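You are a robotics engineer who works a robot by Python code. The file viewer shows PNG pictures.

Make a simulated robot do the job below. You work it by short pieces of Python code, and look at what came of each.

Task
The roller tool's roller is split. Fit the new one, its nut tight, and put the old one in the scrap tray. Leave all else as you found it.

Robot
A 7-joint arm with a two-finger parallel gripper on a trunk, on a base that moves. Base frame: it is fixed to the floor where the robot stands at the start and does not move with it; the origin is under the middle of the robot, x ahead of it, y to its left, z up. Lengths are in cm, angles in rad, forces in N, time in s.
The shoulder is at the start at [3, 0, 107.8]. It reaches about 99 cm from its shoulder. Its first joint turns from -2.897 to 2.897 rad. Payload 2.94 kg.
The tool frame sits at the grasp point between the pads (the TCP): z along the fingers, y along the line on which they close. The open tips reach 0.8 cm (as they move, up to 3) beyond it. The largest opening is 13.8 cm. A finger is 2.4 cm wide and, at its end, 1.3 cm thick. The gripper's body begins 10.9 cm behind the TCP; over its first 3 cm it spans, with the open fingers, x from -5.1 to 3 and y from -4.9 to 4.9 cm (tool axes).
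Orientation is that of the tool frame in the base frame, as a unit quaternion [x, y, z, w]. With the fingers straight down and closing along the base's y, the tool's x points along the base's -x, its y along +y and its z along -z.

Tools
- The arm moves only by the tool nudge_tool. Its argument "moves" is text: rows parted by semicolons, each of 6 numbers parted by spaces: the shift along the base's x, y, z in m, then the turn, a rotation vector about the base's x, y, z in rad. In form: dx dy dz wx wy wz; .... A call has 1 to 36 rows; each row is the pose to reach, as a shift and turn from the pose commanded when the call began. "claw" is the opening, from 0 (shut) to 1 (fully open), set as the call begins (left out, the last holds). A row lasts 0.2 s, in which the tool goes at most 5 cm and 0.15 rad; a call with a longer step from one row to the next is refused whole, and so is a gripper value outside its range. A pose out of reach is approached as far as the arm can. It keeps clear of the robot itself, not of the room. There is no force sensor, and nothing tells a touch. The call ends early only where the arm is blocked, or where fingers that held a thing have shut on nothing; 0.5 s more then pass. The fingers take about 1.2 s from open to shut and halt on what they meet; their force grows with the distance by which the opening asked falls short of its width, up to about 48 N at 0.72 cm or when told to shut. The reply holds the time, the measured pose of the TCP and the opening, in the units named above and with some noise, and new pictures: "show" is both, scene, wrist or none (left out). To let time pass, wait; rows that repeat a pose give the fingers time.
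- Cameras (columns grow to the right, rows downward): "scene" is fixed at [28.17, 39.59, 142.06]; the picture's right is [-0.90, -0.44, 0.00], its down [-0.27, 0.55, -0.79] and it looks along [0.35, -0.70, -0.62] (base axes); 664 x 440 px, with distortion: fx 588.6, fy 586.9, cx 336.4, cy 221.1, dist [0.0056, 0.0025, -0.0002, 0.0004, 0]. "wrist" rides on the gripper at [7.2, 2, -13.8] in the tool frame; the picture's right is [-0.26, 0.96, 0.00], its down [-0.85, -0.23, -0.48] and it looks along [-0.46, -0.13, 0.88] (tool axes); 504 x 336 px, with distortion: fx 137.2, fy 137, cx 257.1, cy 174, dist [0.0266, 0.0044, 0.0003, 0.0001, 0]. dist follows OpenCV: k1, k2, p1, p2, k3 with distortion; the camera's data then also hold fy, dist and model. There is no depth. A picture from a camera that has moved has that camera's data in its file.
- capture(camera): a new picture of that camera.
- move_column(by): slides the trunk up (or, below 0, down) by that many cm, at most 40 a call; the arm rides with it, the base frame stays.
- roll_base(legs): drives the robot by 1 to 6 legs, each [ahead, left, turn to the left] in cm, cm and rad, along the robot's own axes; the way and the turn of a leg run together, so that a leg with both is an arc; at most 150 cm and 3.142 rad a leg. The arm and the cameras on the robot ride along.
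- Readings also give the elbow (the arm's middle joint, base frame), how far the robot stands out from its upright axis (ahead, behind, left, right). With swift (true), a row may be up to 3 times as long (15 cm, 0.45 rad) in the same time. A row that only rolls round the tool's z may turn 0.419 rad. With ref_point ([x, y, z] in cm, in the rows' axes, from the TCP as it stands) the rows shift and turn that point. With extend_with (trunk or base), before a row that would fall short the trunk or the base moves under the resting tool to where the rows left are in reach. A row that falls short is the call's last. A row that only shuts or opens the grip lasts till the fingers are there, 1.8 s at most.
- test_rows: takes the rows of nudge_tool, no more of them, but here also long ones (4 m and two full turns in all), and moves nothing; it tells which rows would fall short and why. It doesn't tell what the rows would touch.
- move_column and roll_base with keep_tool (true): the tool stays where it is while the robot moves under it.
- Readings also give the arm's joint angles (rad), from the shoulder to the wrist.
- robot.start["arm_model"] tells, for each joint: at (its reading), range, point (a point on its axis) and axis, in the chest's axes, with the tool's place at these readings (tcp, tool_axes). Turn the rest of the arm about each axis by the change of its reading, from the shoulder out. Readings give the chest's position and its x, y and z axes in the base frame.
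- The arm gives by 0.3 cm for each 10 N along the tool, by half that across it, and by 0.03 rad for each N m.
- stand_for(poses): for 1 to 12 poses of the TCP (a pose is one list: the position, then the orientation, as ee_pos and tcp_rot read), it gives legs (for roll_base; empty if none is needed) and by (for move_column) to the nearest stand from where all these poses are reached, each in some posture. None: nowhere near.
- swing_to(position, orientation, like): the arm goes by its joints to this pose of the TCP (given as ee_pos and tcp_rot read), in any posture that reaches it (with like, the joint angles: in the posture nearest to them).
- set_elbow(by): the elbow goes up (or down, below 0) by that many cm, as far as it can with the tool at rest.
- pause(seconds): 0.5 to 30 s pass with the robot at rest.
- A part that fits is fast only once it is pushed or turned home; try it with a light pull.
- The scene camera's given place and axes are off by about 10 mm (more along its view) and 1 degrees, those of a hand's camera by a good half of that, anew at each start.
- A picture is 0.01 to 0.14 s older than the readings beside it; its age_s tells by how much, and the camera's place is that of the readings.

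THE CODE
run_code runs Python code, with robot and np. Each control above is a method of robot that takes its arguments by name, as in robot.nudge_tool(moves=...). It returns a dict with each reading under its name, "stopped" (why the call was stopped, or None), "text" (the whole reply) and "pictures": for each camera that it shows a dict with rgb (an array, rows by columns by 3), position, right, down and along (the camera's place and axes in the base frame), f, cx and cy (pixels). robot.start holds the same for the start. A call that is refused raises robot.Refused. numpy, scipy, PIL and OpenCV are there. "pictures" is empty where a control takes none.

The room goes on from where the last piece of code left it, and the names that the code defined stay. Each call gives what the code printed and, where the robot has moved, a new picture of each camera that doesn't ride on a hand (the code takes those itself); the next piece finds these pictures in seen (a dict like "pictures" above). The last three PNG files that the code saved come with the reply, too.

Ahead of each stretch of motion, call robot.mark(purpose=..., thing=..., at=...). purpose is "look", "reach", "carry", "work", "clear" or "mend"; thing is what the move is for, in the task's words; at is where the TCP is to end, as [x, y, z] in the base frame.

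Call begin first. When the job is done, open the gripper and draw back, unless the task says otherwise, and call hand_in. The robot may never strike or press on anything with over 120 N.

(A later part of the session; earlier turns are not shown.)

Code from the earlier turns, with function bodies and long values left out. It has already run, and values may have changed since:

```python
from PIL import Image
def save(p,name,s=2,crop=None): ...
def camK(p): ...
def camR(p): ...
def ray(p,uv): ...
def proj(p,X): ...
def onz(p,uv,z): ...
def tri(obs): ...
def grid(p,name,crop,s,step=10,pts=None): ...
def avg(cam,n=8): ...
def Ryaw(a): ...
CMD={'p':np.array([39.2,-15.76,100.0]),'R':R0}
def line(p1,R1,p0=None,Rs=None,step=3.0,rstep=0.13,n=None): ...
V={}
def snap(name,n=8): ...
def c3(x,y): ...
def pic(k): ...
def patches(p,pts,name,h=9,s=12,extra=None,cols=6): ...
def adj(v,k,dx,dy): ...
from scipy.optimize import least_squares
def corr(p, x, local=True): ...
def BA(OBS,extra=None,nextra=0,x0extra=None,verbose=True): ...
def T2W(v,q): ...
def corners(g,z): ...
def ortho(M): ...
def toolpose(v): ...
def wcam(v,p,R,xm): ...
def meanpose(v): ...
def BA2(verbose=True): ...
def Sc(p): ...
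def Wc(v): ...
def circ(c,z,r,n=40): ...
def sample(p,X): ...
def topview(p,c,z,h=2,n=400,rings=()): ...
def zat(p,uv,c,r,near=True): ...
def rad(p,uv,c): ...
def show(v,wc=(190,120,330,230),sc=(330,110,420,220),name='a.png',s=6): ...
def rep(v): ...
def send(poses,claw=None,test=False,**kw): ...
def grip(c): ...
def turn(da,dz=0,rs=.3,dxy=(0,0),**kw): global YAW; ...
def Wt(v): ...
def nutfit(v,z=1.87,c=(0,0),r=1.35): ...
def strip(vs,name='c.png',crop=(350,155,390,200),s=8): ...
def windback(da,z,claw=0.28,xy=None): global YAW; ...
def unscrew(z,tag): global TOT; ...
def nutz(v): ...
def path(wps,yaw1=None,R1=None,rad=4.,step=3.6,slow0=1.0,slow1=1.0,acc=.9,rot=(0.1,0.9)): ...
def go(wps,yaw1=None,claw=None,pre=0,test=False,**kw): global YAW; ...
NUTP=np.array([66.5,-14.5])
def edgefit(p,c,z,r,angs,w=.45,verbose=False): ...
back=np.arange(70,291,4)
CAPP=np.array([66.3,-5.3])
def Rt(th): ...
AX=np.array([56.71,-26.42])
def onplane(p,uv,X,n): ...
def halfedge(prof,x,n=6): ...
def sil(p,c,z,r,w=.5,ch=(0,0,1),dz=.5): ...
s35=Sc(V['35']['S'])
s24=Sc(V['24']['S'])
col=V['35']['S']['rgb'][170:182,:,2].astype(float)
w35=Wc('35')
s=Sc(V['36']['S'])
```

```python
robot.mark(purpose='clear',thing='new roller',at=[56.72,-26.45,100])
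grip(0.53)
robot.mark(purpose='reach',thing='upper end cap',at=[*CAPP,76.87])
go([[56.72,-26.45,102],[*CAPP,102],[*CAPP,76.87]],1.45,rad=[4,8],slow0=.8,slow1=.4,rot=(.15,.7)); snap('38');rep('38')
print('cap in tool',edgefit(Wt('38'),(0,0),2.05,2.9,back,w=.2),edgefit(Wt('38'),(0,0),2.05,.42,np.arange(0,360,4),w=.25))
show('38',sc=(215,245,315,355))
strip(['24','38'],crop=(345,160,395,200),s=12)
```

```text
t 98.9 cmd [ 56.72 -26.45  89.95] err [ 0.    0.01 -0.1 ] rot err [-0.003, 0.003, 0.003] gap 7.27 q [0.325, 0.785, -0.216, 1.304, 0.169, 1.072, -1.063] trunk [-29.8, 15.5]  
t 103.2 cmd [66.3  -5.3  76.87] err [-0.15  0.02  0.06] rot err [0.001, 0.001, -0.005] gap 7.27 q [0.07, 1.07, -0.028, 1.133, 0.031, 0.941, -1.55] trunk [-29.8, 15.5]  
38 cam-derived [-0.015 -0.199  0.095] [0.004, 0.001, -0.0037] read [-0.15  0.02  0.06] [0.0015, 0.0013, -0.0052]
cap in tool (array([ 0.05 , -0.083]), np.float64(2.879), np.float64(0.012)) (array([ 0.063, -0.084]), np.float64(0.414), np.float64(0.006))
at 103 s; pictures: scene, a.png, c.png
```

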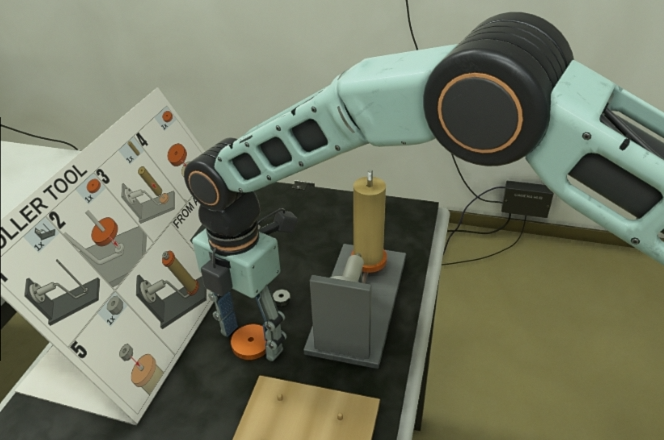

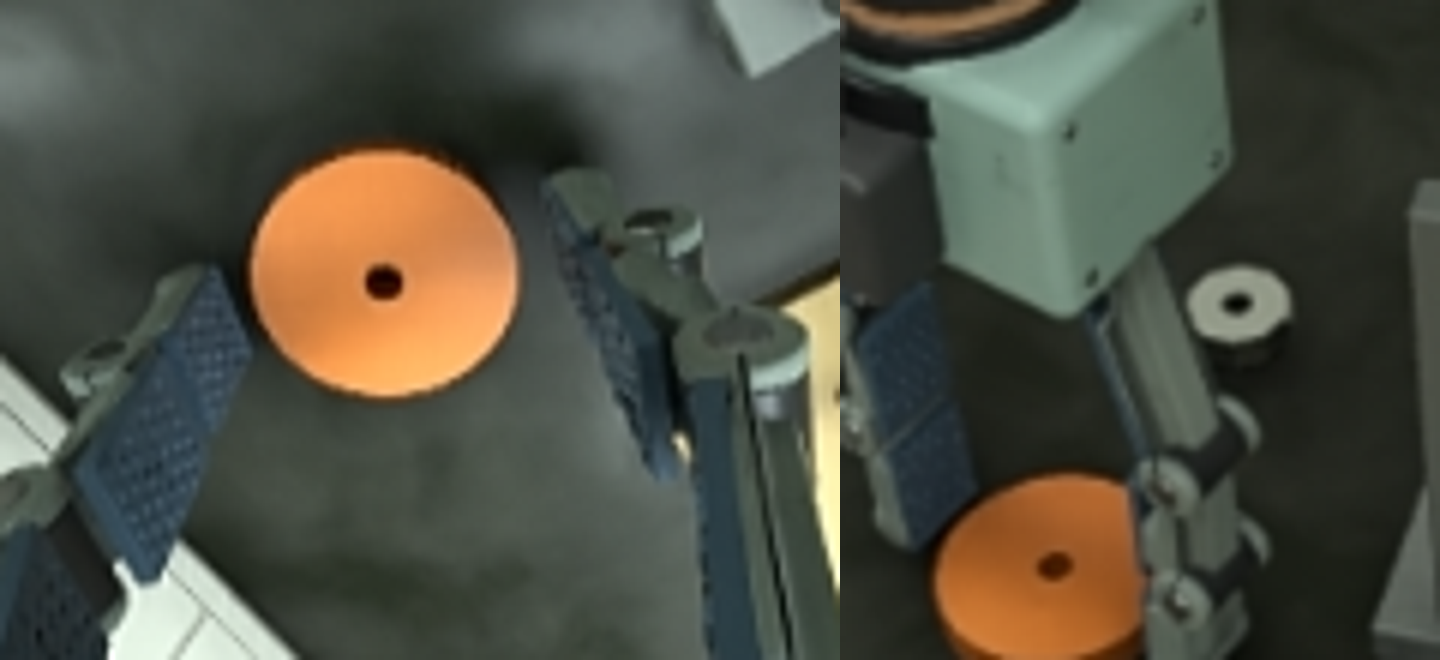

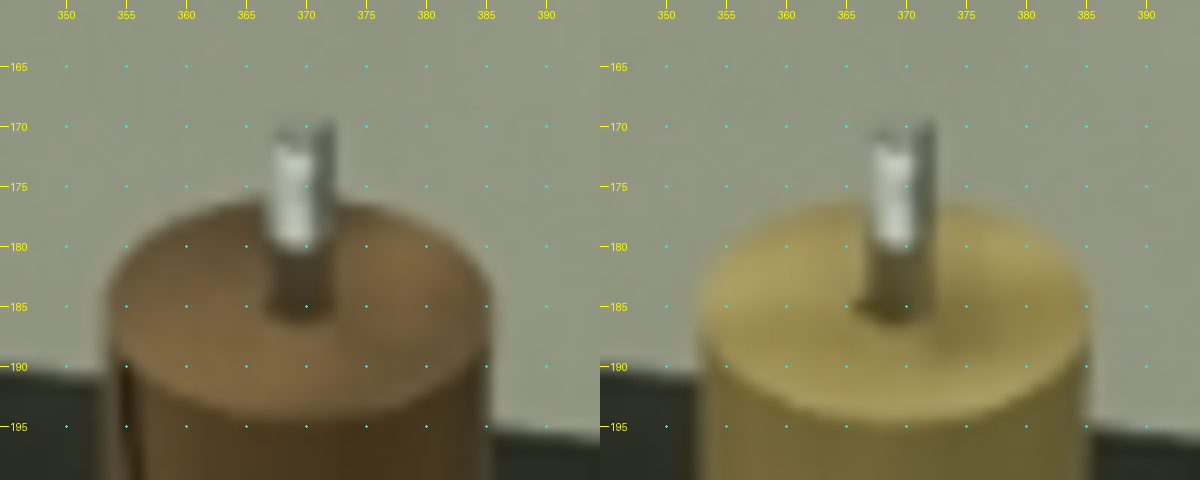

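```python
send([(CMD['p'],CMD['R'])]*2,claw=0)
robot.mark(purpose='carry',thing='upper end cap',at=[56.74,-26.43,94.7])
go([[*CAPP,102],[56.74,-26.43,102],[56.74,-26.43,97.95]],0.5,rad=[8,3],slow0=.6,slow1=.4,acc=.7,rot=(.3,.9)); snap('39',12);rep('39')
print('cap in tool',edgefit(Wt('39'),(0,0),2.05,2.9,np.r_[np.arange(130,231,3),np.arange(-50,51,3)],w=.12),edgefit(Wt('39'),(0,0),2.05,.42,np.arange(0,360,4),w=.25))
s=Sc(V['39']['S']);print(sil(s,AX,95.4,2.9,dz=.15),'orig',sil(Sc(V['20']['S']),AX,92.2,2.9,dz=.15))
print('cap top',edgefit(s,AX,95.87,2.9,np.r_[np.arange(-50,20,3),np.arange(205,270,3)],w=.3),'orig',edgefit(Sc(V['23']['S']),AX,92.72,2.9,np.r_[np.arange(-50,20,3),np.arange(205,270,3)],w=.3))
w=Wc('39');print('lower cap',sil(w,AX,77.4,2.8,ch=(1,0,-1),w=.6,dz=.1),edgefit(w,AX,77.7,2.9,np.arange(110,280,4),w=.3),'cap',edgefit(w,AX,95.87,.42,np.arange(0,360,4),w=.25))
for v in('22','23'):
    w=Wc(v);print(v,'lower cap',sil(w,AX,77.4,2.8,ch=(1,0,-1),w=.6,dz=.1),edgefit(w,AX,77.7,2.9,np.arange(110,280,4),w=.3),'tip',edgefit(w,AX,94.25,.3,np.arange(-100,120,4),w=.2))
show('39')
```

```text
t 104.3 cmd [66.3  -5.3  76.87] err [-0.14  0.02  0.06] rot err [0.003, -0.0, -0.005] gap 5.6 q [0.07, 1.07, -0.028, 1.134, 0.031, 0.939, -1.55] trunk [-29.8, 15.5]  
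t 108.3 cmd [ 56.74 -26.43  97.95] err [ 0.02 -0.1  -0.15] rot err [-0.003, 0.003, 0.003] gap 5.6 q [0.311, 0.707, -0.248, 1.208, 0.166, 1.248, -1.058] trunk [-29.8, 15.5]  
39 cam-derived [ 0.004 -0.171 -0.265] [-0.0021, 0.003, 0.0017] read [ 0.02 -0.1  -0.15] [-0.0029, 0.0034, 0.003]
cap in tool (array([0.052, 0.019]), np.float64(2.877), np.float64(0.013)) (array([0.058, 0.026]), np.float64(0.419), np.float64(0.008))
(np.float64(0.058), np.float64(2.881), array([0.92 , 0.393])) orig (np.float64(-0.014), np.float64(2.898), array([0.92 , 0.393]))
cap top (array([ 56.625, -26.115]), np.float64(2.814), np.float64(0.02)) orig (array([ 56.639, -26.382]), np.float64(2.855), np.float64(0.013))
lower cap (np.float64(-0.177), np.float64(2.832), array([-0.18 ,  0.984])) (array([ 56.765, -26.547]), np.float64(2.965), np.float64(0.026)) cap (array([ 56.631, -26.538]), np.float64(0.414), np.float64(0.009))
22 lower cap (np.float64(-0.138), np.float64(2.895), array([-0.166,  0.986])) (array([ 56.763, -26.537]), np.float64(2.893), np.float64(0.045)) tip (array([ 56.874, -26.443]), np.float64(0.305), np.float64(0.007))
23 lower cap (np.float64(-0.087), np.float64(2.878), array([-0.162,  0.987])) (array([ 56.645, -26.412]), np.float64(2.793), np.float64(0.037)) tip (array([ 56.891, -26.412]), np.float64(0.283), np.float64(0.005))
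at 108 s; pictures: scene, a.png
```

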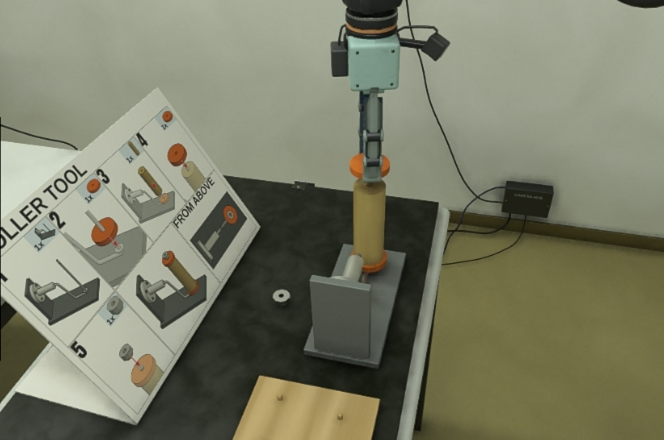

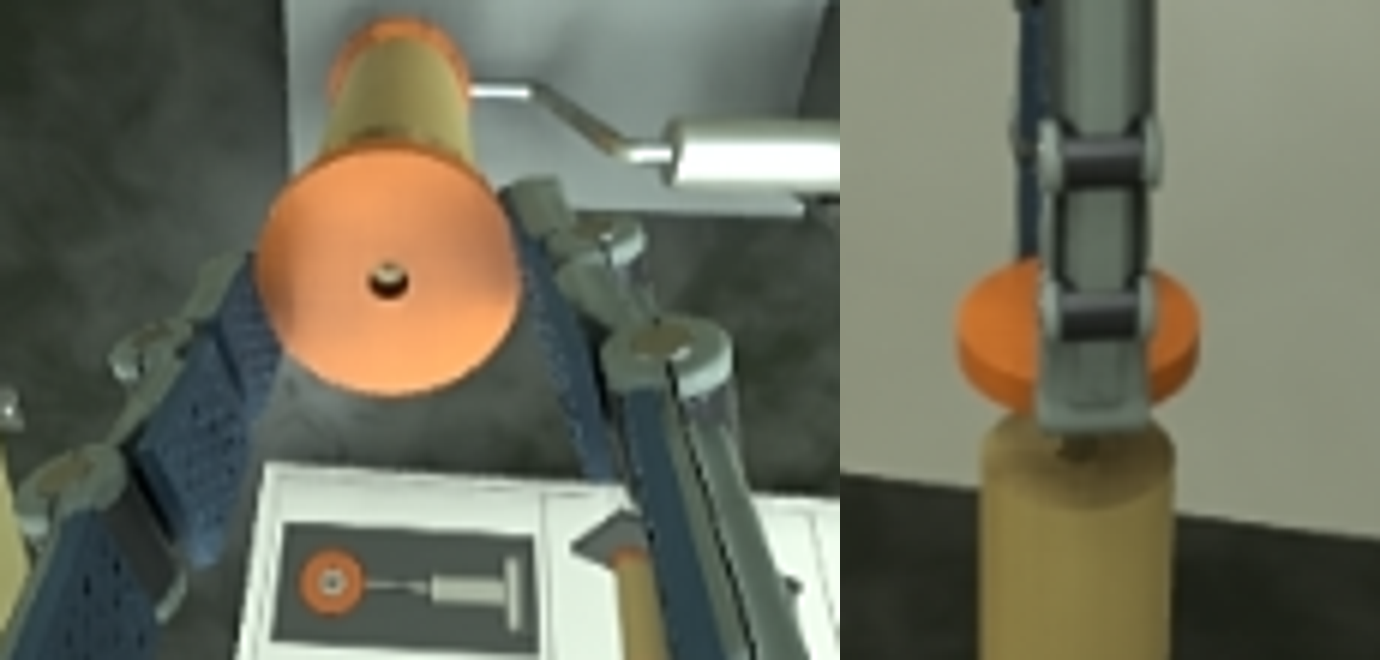

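```python
r=send([(np.array([56.68,-26.43,z]),CMD['R']) for z in (97.65,97.3,96.85)]); snap('40');rep('40')
c=edgefit(Wt('40'),(0,0),2.05,2.9,np.r_[np.arange(130,231,3),np.arange(-50,51,3)],w=.15);print('cap in tool',c)
s=Sc(V['40']['S']);print(sil(s,AX,94.3,2.9,dz=.15))
show('40')
```

```text
t 109.2 cmd [ 56.68 -26.43  96.85] err [-0.09  0.03 -0.22] rot err [-0.003, 0.003, 0.003] gap 5.6 q [0.312, 0.716, -0.246, 1.229, 0.168, 1.22, -1.061] trunk [-29.8, 15.5]  
40 cam-derived [-0.021 -0.131 -0.258] [0.0001, 0.0025, 0.003] read [-0.09  0.03 -0.22] [-0.0029, 0.0034, 0.003]
cap in tool (array([0.053, 0.016]), np.float64(2.879), np.float64(0.014))
(np.float64(-0.02), np.float64(2.883), array([0.92 , 0.393]))
at 109 s; pictures: scene, a.png
```

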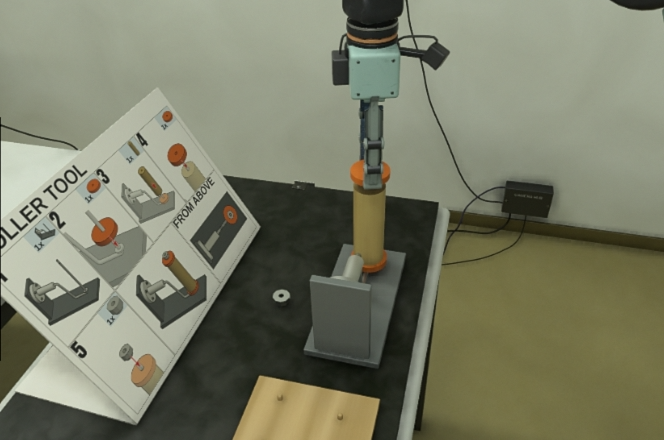

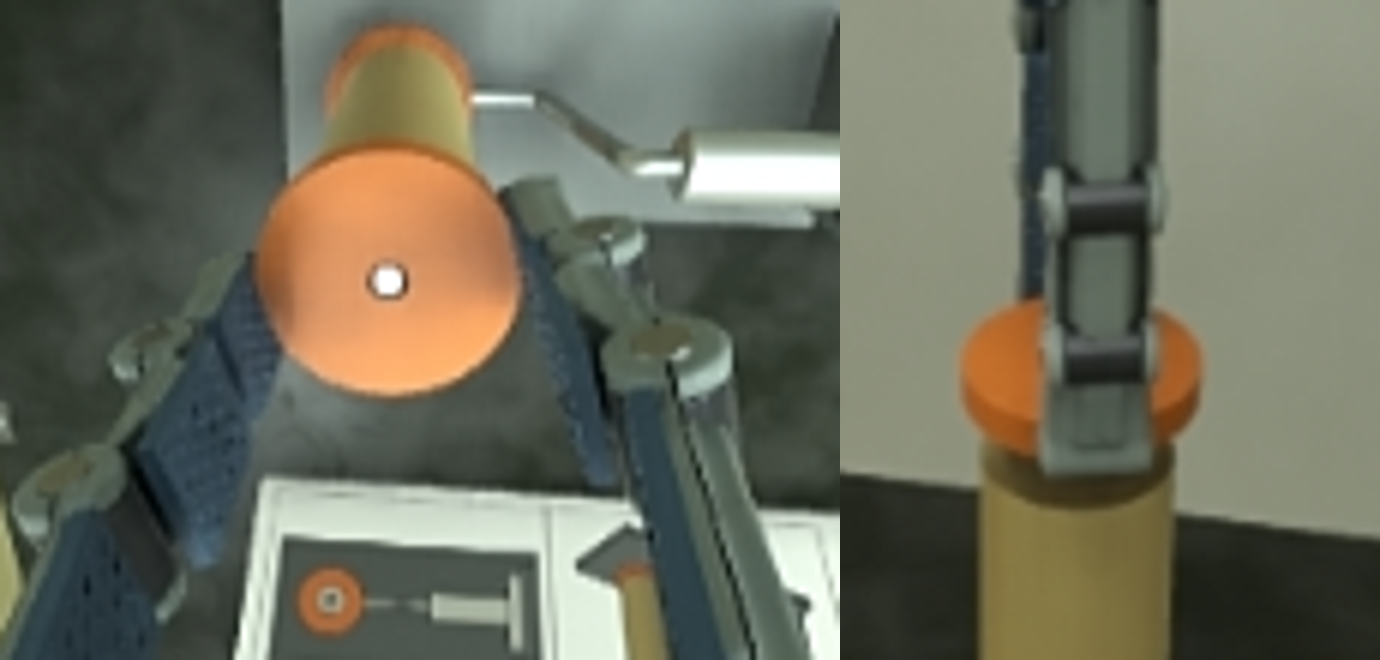

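```python
def nutang(v,z,c=(0,0),angs=np.arange(0,360,2)):
    p=Wt(v);a=np.radians(angs);c,r,_=edgefit(p,c,z,1.34,angs,w=.25);rr=np.linspace(r-.2,r+.2,81)
    X=np.stack([c[0]+rr[None]*np.cos(a[:,None]),c[1]+rr[None]*np.sin(a[:,None]),np.full((len(a),81),z)],-1)
    re=rr[np.abs(np.gradient(sample(p,X)@[.3,.59,.11],axis=1)).argmax(1)]
    A=np.c_[np.ones(len(a)),np.cos(a),np.sin(a),np.cos(10*a),np.sin(10*a)];k=least_squares(lambda k:A@k-re,[r,0,0,0,0],loss='cauchy',f_scale=.03).x
    return c,r,round(np.hypot(k[3],k[4]),3),round(np.degrees(np.arctan2(k[4],k[3]))/10,1)
na=nutang('21',1.72);print(na,nutang('4',1.87))
send([(np.array([56.70,-26.43,z]),CMD['R']) for z in (96.1,95.4,94.9,94.6)]); snap('41')
robot.mark(purpose='clear',thing='upper end cap',at=[56.7,-26.43,100])
grip(0.52)
robot.mark(purpose='reach',thing='nut',at=[*NUTP,77.0])
yn=2.07-np.radians(na[3])
pa=path([[56.7,-26.43,102.5],[*(NUTP+[.03,0]),102.5],[*(NUTP+[.03,0]),76.98]],yn,rad=[3.5,7],slow0=.8,slow1=.4,rot=(.1,.62))
k=next(i for i,(p,R) in enumerate(pa) if p[0]>60)
send(pa[:k+1]); send(pa[k+1:],claw=.30); YAW=yn; snap('42');rep('42')
print(nutang('42',1.75))
show('42',sc=(230,210,330,320));strip(['20','42'],crop=(345,160,395,200),s=12)
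```

```text
(array([ 0.031, -0.01 ]), np.float64(1.338), np.float64(0.023), np.float64(2.8)) (array([-0.083,  0.019]), np.float64(1.319), np.float64(0.019), np.float64(-0.1))
t 110.2 cmd [ 56.7  -26.43  94.6 ] err [ 0.02 -0.02  0.39] rot err [-0.002, -0.0, 0.005] gap 5.6 q [0.316, 0.731, -0.239, 1.255, 0.173, 1.175, -1.066] trunk [-29.8, 15.5]  
t 111.0 cmd [ 56.7  -26.43  94.6 ] err [-0.05  0.05  0.11] rot err [-0.002, -0.0, 0.005] gap 7.21 q [0.316, 0.731, -0.239, 1.26, 0.173, 1.168, -1.066] trunk [-29.8, 15.5]  
t 112.7 cmd [ 60.149 -22.244 102.5  ] err [-0.009  0.204 -0.07 ] rot err [0.002, 0.001, 0.001] gap 7.21 q [0.302, 0.721, -0.129, 1.037, 0.089, 1.391, -1.405] trunk [-29.8, 15.5]  
t 116.0 cmd [ 66.53 -14.5   76.98] err [-0.07  0.15 -0.04] rot err [0.003, 0.001, -0.004] gap 4.06 q [0.251, 1.122, 0.056, 1.026, -0.056, 0.995, -2.213] trunk [-29.8, 15.5]  
42 cam-derived [ 0.067  0.026 -0.073] [0.005, -0.0003, -0.0035] read [-0.07  0.15 -0.04] [0.0028, 0.0006, -0.0039]
(array([0.194, 0.08 ]), np.float64(1.342), np.float64(0.026), np.float64(-0.3))
at 116 s; pictures: scene, a.png, c.png
```

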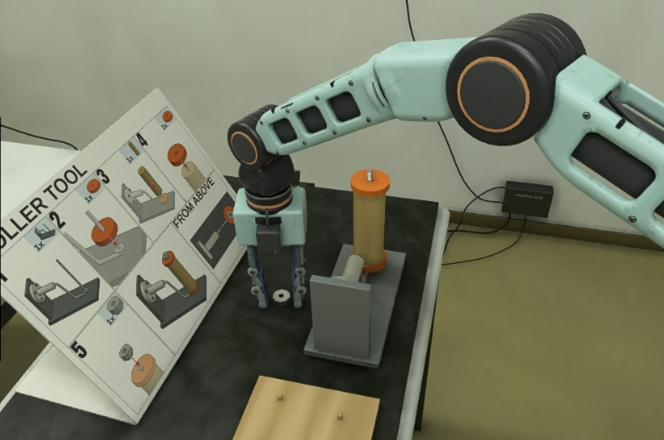

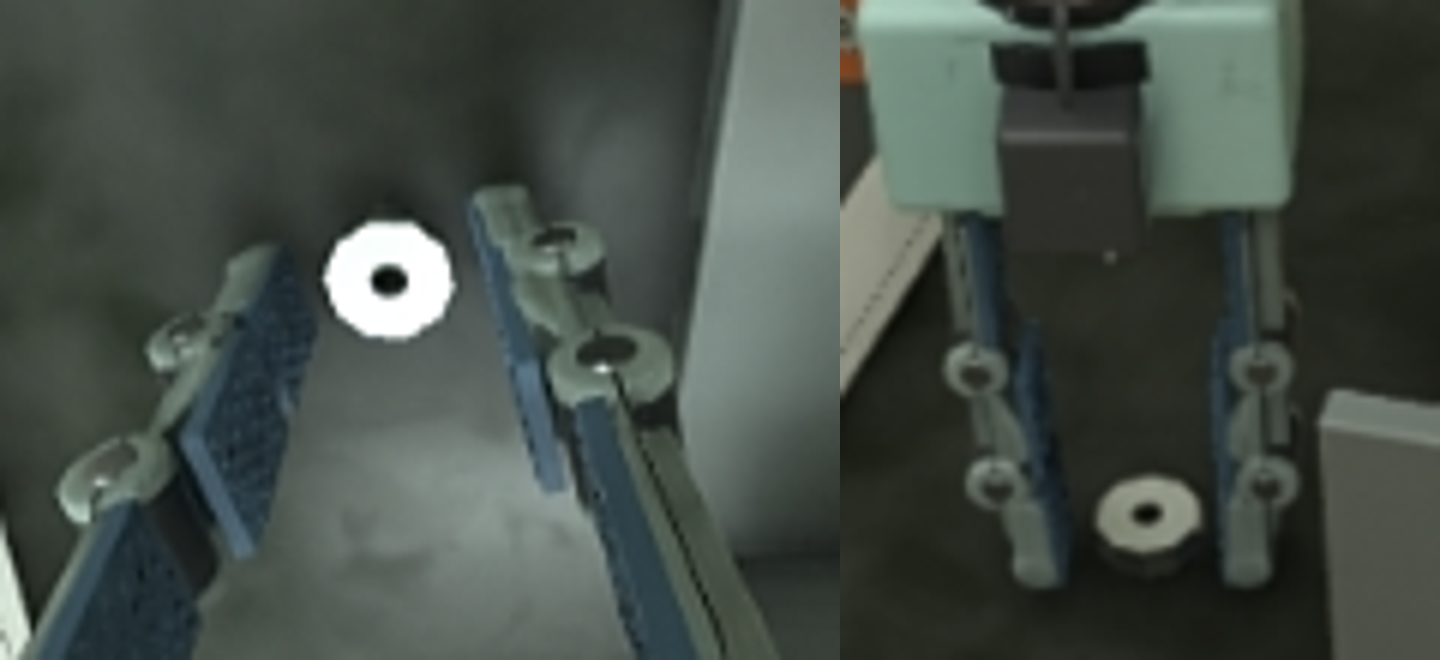

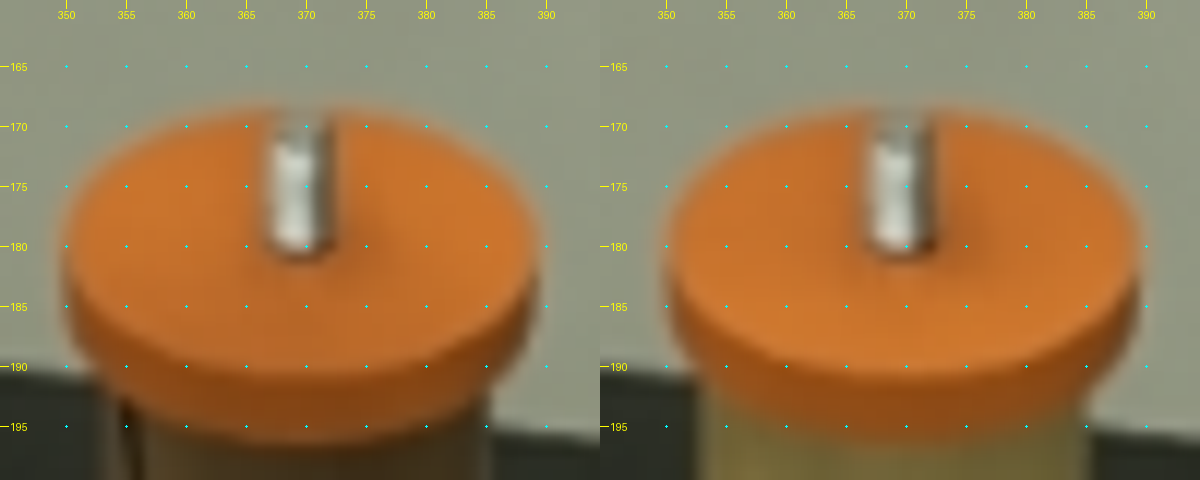

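```python
send([(CMD['p']+[0,-.2,-.03],CMD['R'])])
send([(CMD['p'],CMD['R'])]*2,claw=0); snap('43')
print('in tool',edgefit(Wt('43'),(0,0),1.75,.4,np.arange(0,360,4),w=.25))
robot.mark(purpose='carry',thing='nut',at=[56.68,-26.38,96.6])
go([[*CMD['p'][:2],102],[56.68,-26.38,102],[56.68,-26.38,98.15]],2.65,rad=[7,3],slow0=.6,slow1=.4,acc=.7,rot=(.3,.9)); snap('44',12);rep('44')
print('in tool',edgefit(Wt('44'),(0,0),1.75,.4,np.arange(0,360,4),w=.25))
for v in ('u41','u51','44'):
    zt=meanpose(v)[0][2];print(v,zt,'cap in tool',edgefit(Wt(v),(0,0),zt-92.72,2.89,np.arange(-70,50,3),w=.12),'nut',edgefit(Wt(v),(0,0),1.75,1.34,np.r_[np.arange(130,231,3),np.arange(-50,51,3)],w=.2))
show('44');strip(['u51','44'],crop=(345,145,395,200),s=12)
```

```text
t 116.5 cmd [ 66.53 -14.7   76.95] err [-0.02  0.12 -0.16] rot err [0.003, 0.001, -0.006] gap 4.06 q [0.255, 1.126, 0.056, 1.021, -0.056, 0.995, -2.217] trunk [-29.8, 15.5]  
t 117.7 cmd [ 66.53 -14.7   76.95] err [-0.02  0.12 -0.17] rot err [0.004, -0.0, 0.002] gap 2.47 q [0.257, 1.127, 0.058, 1.021, -0.058, 0.995, -2.224] trunk [-29.8, 15.5]  
in tool (array([-0.119, -0.016]), np.float64(0.389), np.float64(0.011))
t 121.3 cmd [ 56.68 -26.38  98.15] err [ 0.   -0.15 -0.16] rot err [-0.0, -0.0, 0.003] gap 2.47 q [0.602, 0.703, 0.248, 1.21, -0.169, 1.248, -3.009] trunk [-29.8, 15.5]  
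44 cam-derived [ 0.05  -0.037 -0.185] [0.0003, 0.0025, 0.0024] read [ 0.   -0.15 -0.16] [-0.0, -0.0, 0.0026]
in tool (array([-0.122, -0.027]), np.float64(0.395), np.float64(0.011))
u41 96.66043356055131 cap in tool (array([-0.12, -0.03]), np.float64(2.965), np.float64(0.024)) nut (array([-0.01 ,  0.001]), np.float64(1.331), np.float64(0.022))
u51 97.02137870479756 cap in tool (array([0.311, 0.091]), np.float64(2.846), np.float64(0.01)) nut (array([-0.038, -0.004]), np.float64(1.354), np.float64(0.014))
44 98.03511902905068 cap in tool (array([-0.021, -0.026]), np.float64(2.919), np.float64(0.012)) nut (array([-0.135, -0.016]), np.float64(1.335), np.float64(0.021))
at 121 s; pictures: scene, a.png, c.png
```

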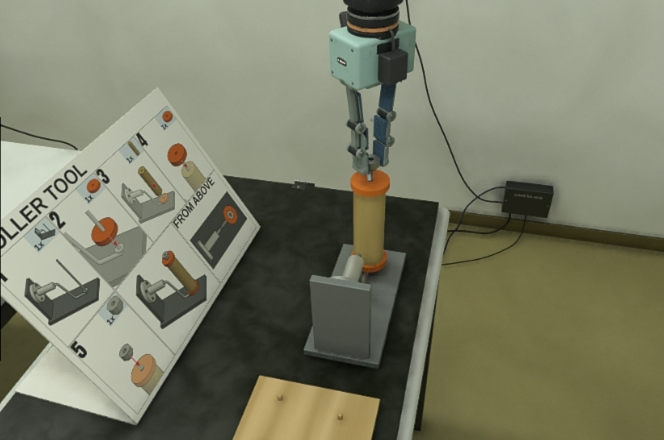

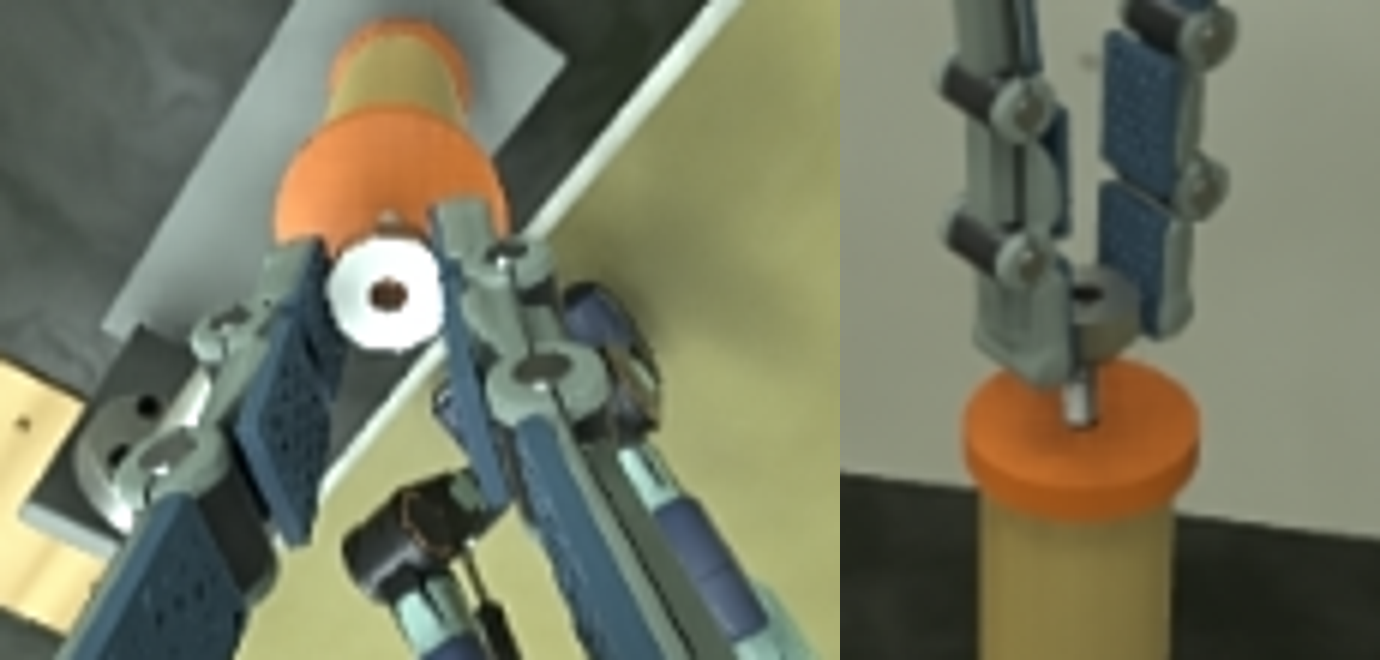

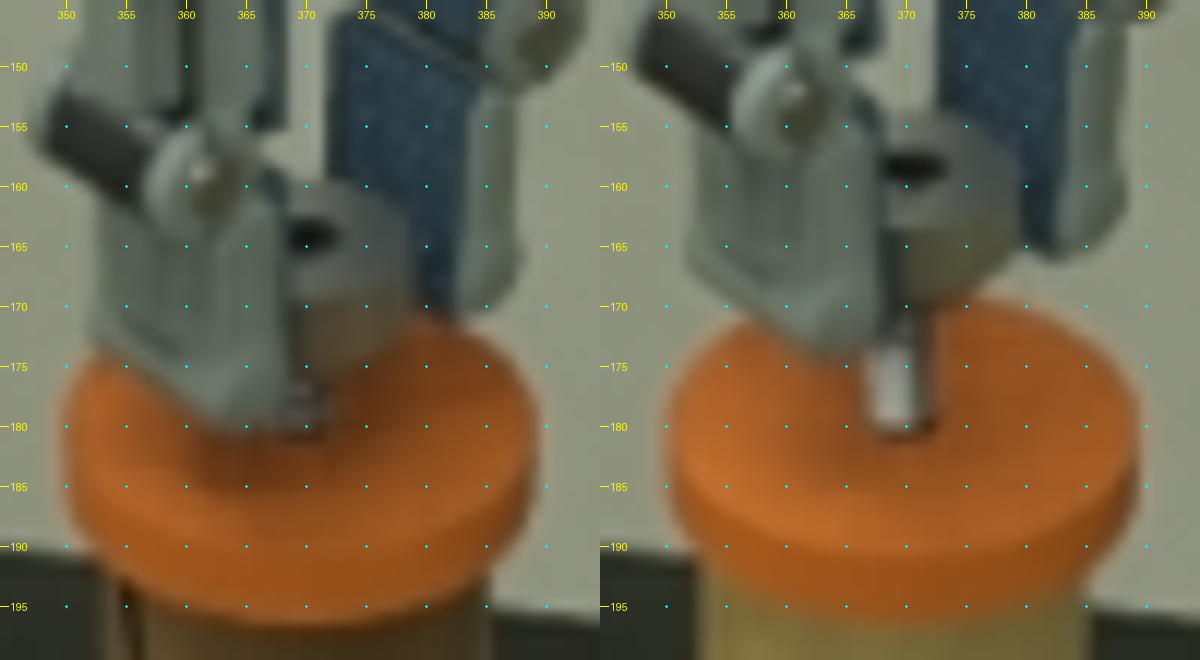

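```python
r=send([(np.array([56.81,-26.42,z]),CMD['R']) for z in (97.9,97.55,97.2,96.9)]); snap('45');rep('45')
print('in tool',edgefit(Wt('45'),(0,0),1.75,1.34,np.r_[np.arange(130,231,3),np.arange(-50,51,3)],w=.2))
if meanpose('45')[0][2]-96.9<0.05:
    r=send([(np.array([56.81,-26.42,z]),CMD['R']) for z in (96.6,96.35)]); snap('46');rep('46')
    print('in tool',edgefit(Wt('46'),(0,0),1.75,1.34,np.r_[np.arange(130,231,3),np.arange(-50,51,3)],w=.2))
v=list(V)[-1];show(v);strip(['u41','45',v],crop=(350,150,390,200),s=11)
```

```text
t 122.3 cmd [ 56.81 -26.42  96.9 ] err [ 0.   -0.09 -0.06] rot err [-0.0, -0.0, 0.001] gap 2.47 q [0.6, 0.719, 0.246, 1.22, -0.171, 1.223, -3.005] trunk [-29.8, 15.5]  
45 cam-derived [ 0.178 -0.039 -0.027] [0.0004, 0.0001, 0.0013] read [ 0.   -0.09 -0.06] [-0.0, -0.0, 0.0007]
in tool (array([-0.143, -0.005]), np.float64(1.349), np.float64(0.023))
t 123.0 cmd [ 56.81 -26.42  96.35] err [-0.09 -0.06  0.05] rot err [0.0, 0.002, 0.001] gap 2.47 q [0.599, 0.724, 0.244, 1.223, -0.175, 1.218, -3.004] trunk [-29.8, 15.5]  
46 cam-derived [ 0.047 -0.062  0.053] [-0.0002, 0.0044, 0.0018] read [-0.09 -0.06  0.05] [0.0005, 0.0019, 0.0007]
in tool (array([-0.133, -0.008]), np.float64(1.343), np.float64(0.026))
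at 123 s; pictures: scene, a.png, c.png
```

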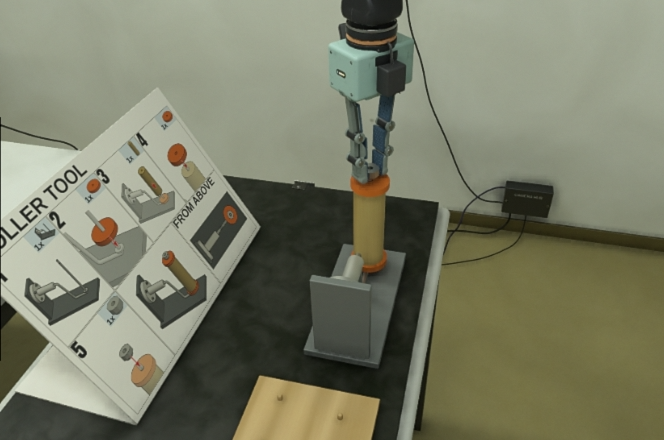

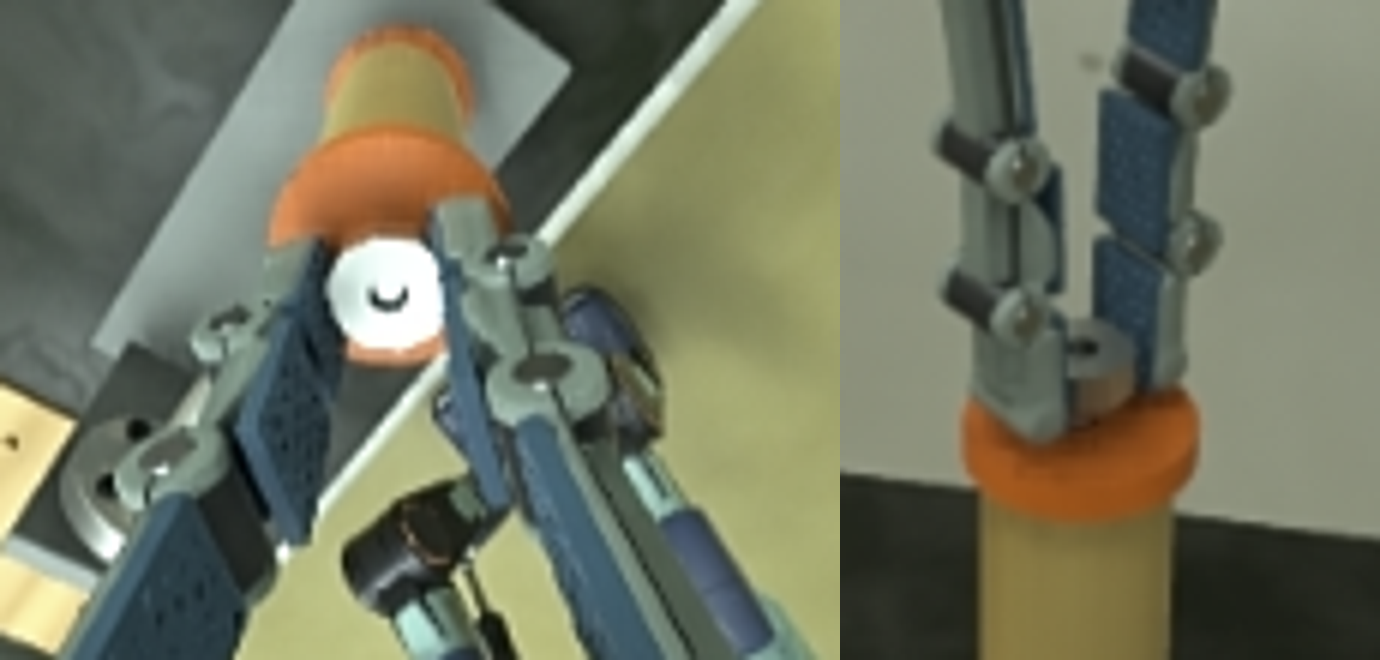

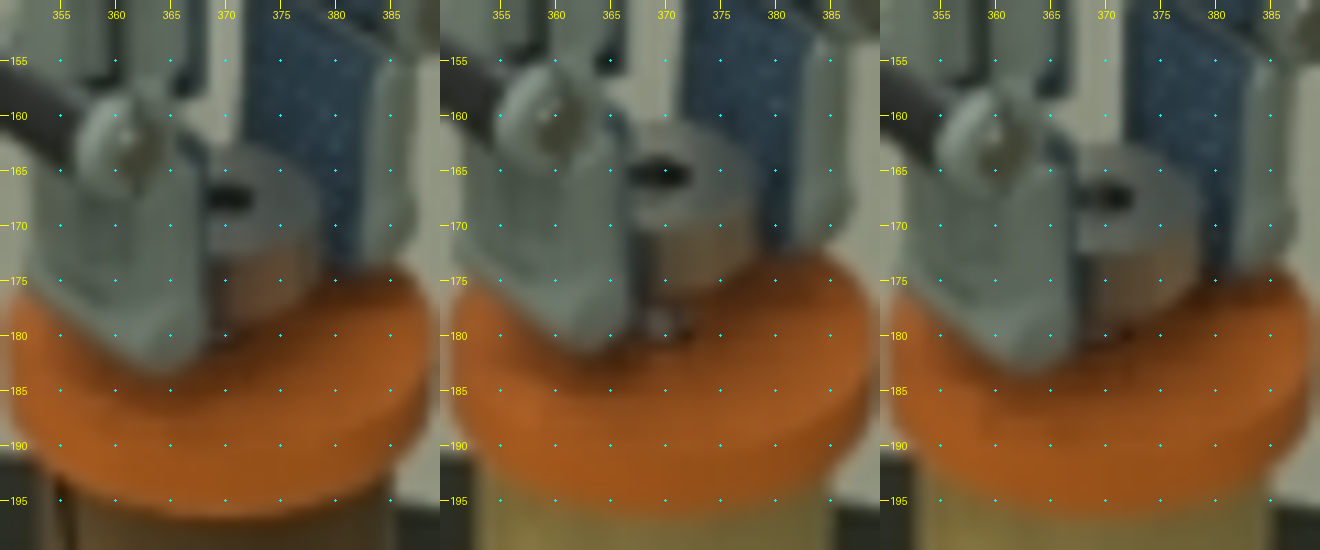

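```python
def turnabout(da,dz,off,rs=.3):
    global YAW
    n=int(np.ceil(abs(da)/rs));y=YAW;off=np.array([*off,0]);c=CMD['p']+CMD['R'].apply(off)
    r=send([(c+[0,0,dz*i/n]-Ryaw(y+da*i/n).apply(off),Ryaw(y+da*i/n)) for i in range(1,n+1)]);YAW+=da
    return r
robot.mark(purpose='work',thing='nut',at=[56.6,-26.38,96.1])
turnabout(-5.655,-0.24,(-.11,-.01)); snap('47');rep('47')
send([(CMD['p']+[0,0,.35],CMD['R']),(CMD['p']+[0,0,.68],CMD['R'])]); snap('48');rep('48')
show('48');strip(['46','47','48'],crop=(350,150,390,200),s=11)
Image.fromarray(np.hstack([topview(Wt(v),(0,0),1.75,h=2.2,n=480,rings=(1.3,)) for v in ['46','47','48']])).save('b.png')
```

```text
t 127.2 cmd [ 56.828 -26.354  96.11 ] err [-0.088 -0.026  0.25 ] rot err [-0.002, -0.002, -0.005] gap 2.47 q [-0.028, 0.878, -0.908, 1.232, 0.672, 1.332, 2.166] trunk [-29.8, 15.5]  
47 cam-derived [ 0.01  -0.138  0.152] [-0.003, -0.0007, -0.0038] read [-0.088 -0.026  0.25 ] [-0.0019, -0.0021, -0.0045]
t 127.7 cmd [ 56.828 -26.354  96.79 ] err [-0.088 -0.026 -0.43 ] rot err [-0.002, -0.002, -0.003] gap 2.47 q [-0.03, 0.873, -0.908, 1.236, 0.668, 1.33, 2.166] trunk [-29.8, 15.5]  
48 cam-derived [ 0.015 -0.134 -0.52 ] [-0.003, 0.0004, -0.0029] read [-0.088 -0.026 -0.43 ] [-0.0019, -0.0021, -0.0025]
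at 128 s; pictures: scene, a.png, c.png, b.png
```

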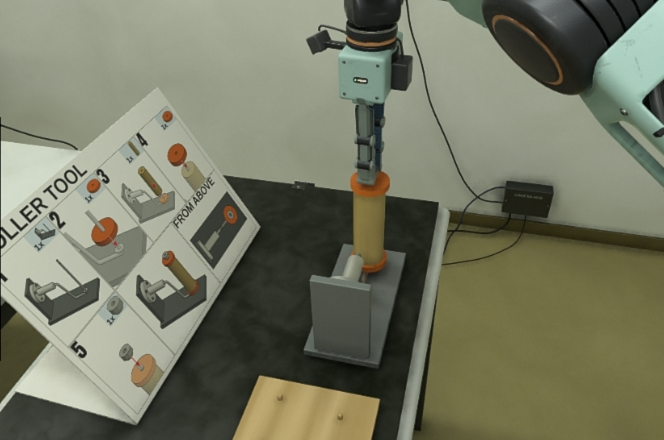

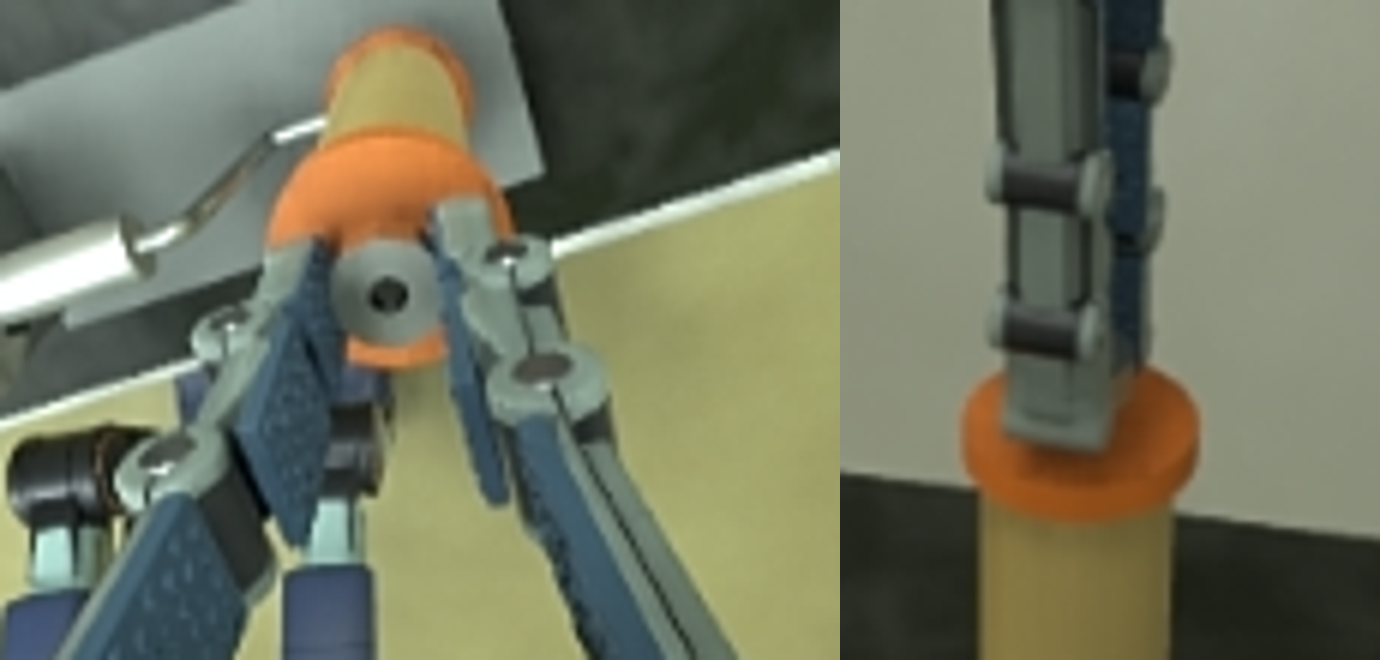

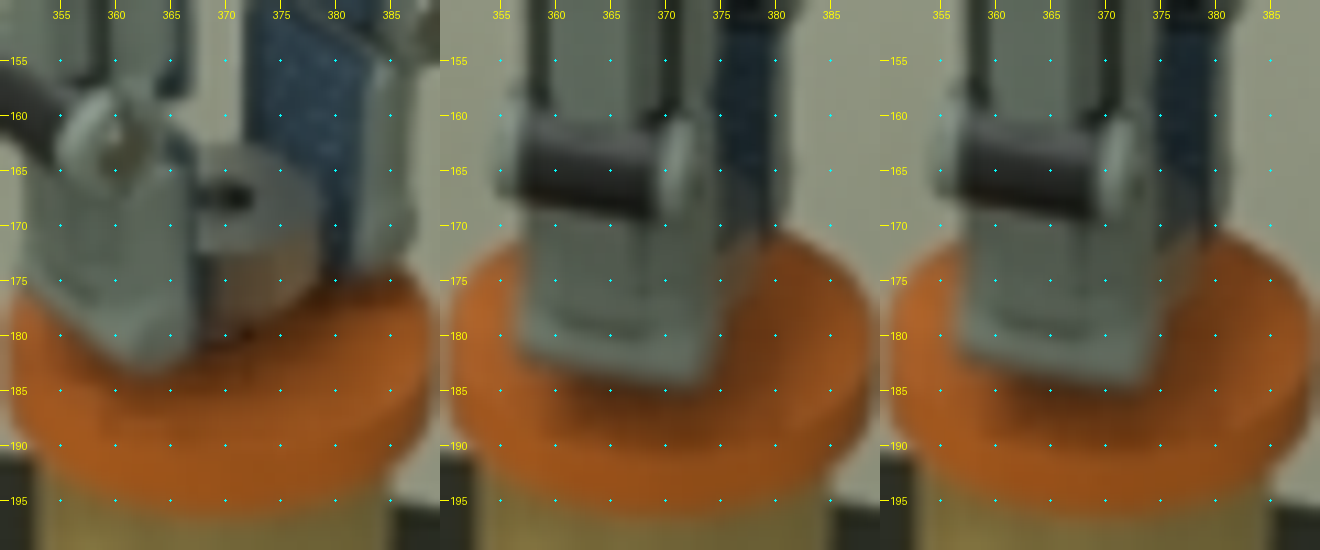

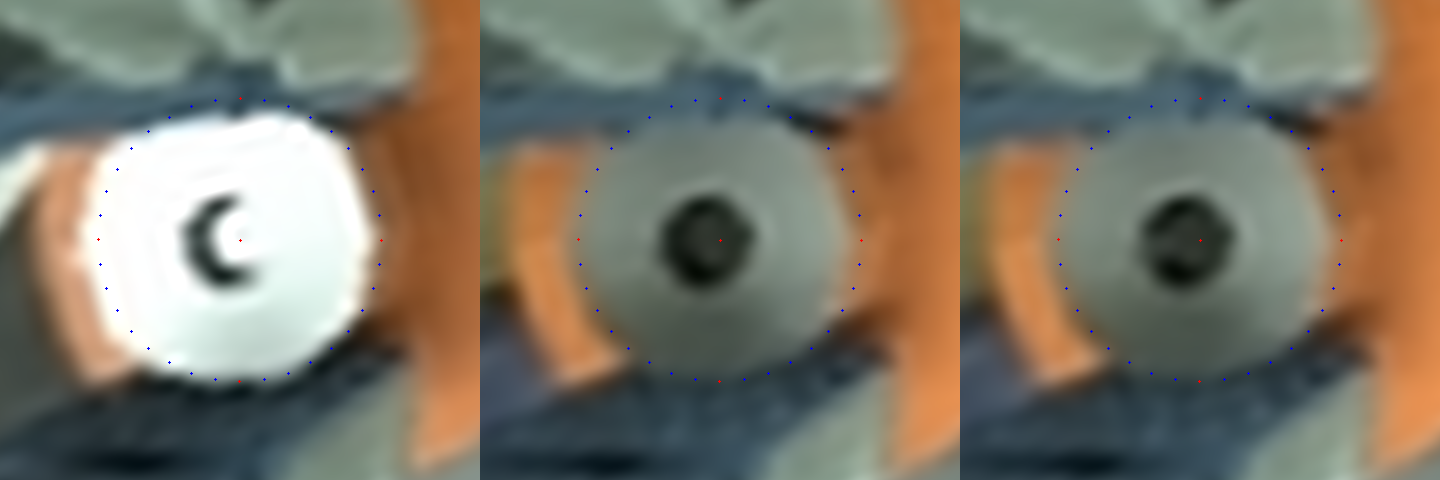

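```python
DONE=5.655
def regrip(z,tag,da=5.655):
    robot.mark(purpose='reach',thing='nut',at=[56.69,-26.38,z])
    windback(da,z,xy=(56.69,-26.38)); snap(tag+'o')
    print('nut in tool',nutang(tag+'o',1.75))
    send([(CMD['p'],CMD['R'])]*2,claw=0)
    robot.mark(purpose='work',thing='nut',at=[56.69,-26.38,z-.15])
regrip(96.48,'t2'); r=turn(-5.655,-.16); snap('t2');rep('t2');DONE+=5.655
regrip(96.37,'t3'); r=turn(-5.655,-.16); snap('t3');rep('t3');DONE+=5.655
show('t3');strip(['4','46','t2o','t3o'],crop=(350,155,390,200),s=9)
```

```text
t 131.6 cmd [ 56.69 -26.38  96.48] err [0.02 0.07 0.02] rot err [-0.0, -0.0, 0.005] gap 3.87 q [0.597, 0.716, 0.239, 1.232, -0.166, 1.211, -3.011] trunk [-29.8, 15.5]  
nut in tool (array([-0.025,  0.042]), np.float64(1.342), np.float64(0.022), np.float64(5.4))
t 133.3 cmd [ 56.69 -26.38  96.48] err [ 0.01 -0.06 -0.07] rot err [-0.002, 0.0, -0.003] gap 2.53 q [0.595, 0.716, 0.237, 1.236, -0.168, 1.21, -3.004] trunk [-29.8, 15.5]  
t 137.5 cmd [ 56.69 -26.38  96.32] err [-0.07 -0.19 -0.02] rot err [-0.002, 0.002, -0.005] gap 2.53 q [-0.028, 0.876, -0.908, 1.237, 0.67, 1.328, 2.166] trunk [-29.8, 15.5]  
t2 cam-derived [ 0.026  0.08  -0.109] [-0.0025, 0.0018, -0.0058] read [-0.07 -0.19 -0.02] [-0.0021, 0.0019, -0.0045]
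t 141.8 cmd [ 56.69 -26.38  96.37] err [ 0.02  0.05 -0.05] rot err [-0.005, 0.003, -0.001] gap 3.89 q [0.607, 0.717, 0.262, 1.236, -0.188, 1.211, -2.991] trunk [-29.8, 15.5]  
nut in tool (array([0.056, 0.04 ]), np.float64(1.336), np.float64(0.021), np.float64(-3.6))
t 143.0 cmd [ 56.69 -26.38  96.37] err [ 0.    0.01 -0.06] rot err [-0.005, 0.003, -0.001] gap 2.62 q [0.609, 0.717, 0.262, 1.236, -0.188, 1.211, -2.991] trunk [-29.8, 15.5]  
t 147.2 cmd [ 56.69 -26.38  96.21] err [-0.05 -0.03  0.06] rot err [0.002, 0.0, -0.003] gap 2.53 q [-0.028, 0.881, -0.909, 1.237, 0.675, 1.33, 2.161] trunk [-29.8, 15.5]  
t3 cam-derived [-0.056 -0.107 -0.159] [-0.0015, 0.0017, -0.003] read [-0.05 -0.03  0.06] [0.002, 0.0001, -0.0025]
at 147 s; pictures: scene, a.png, c.png
```

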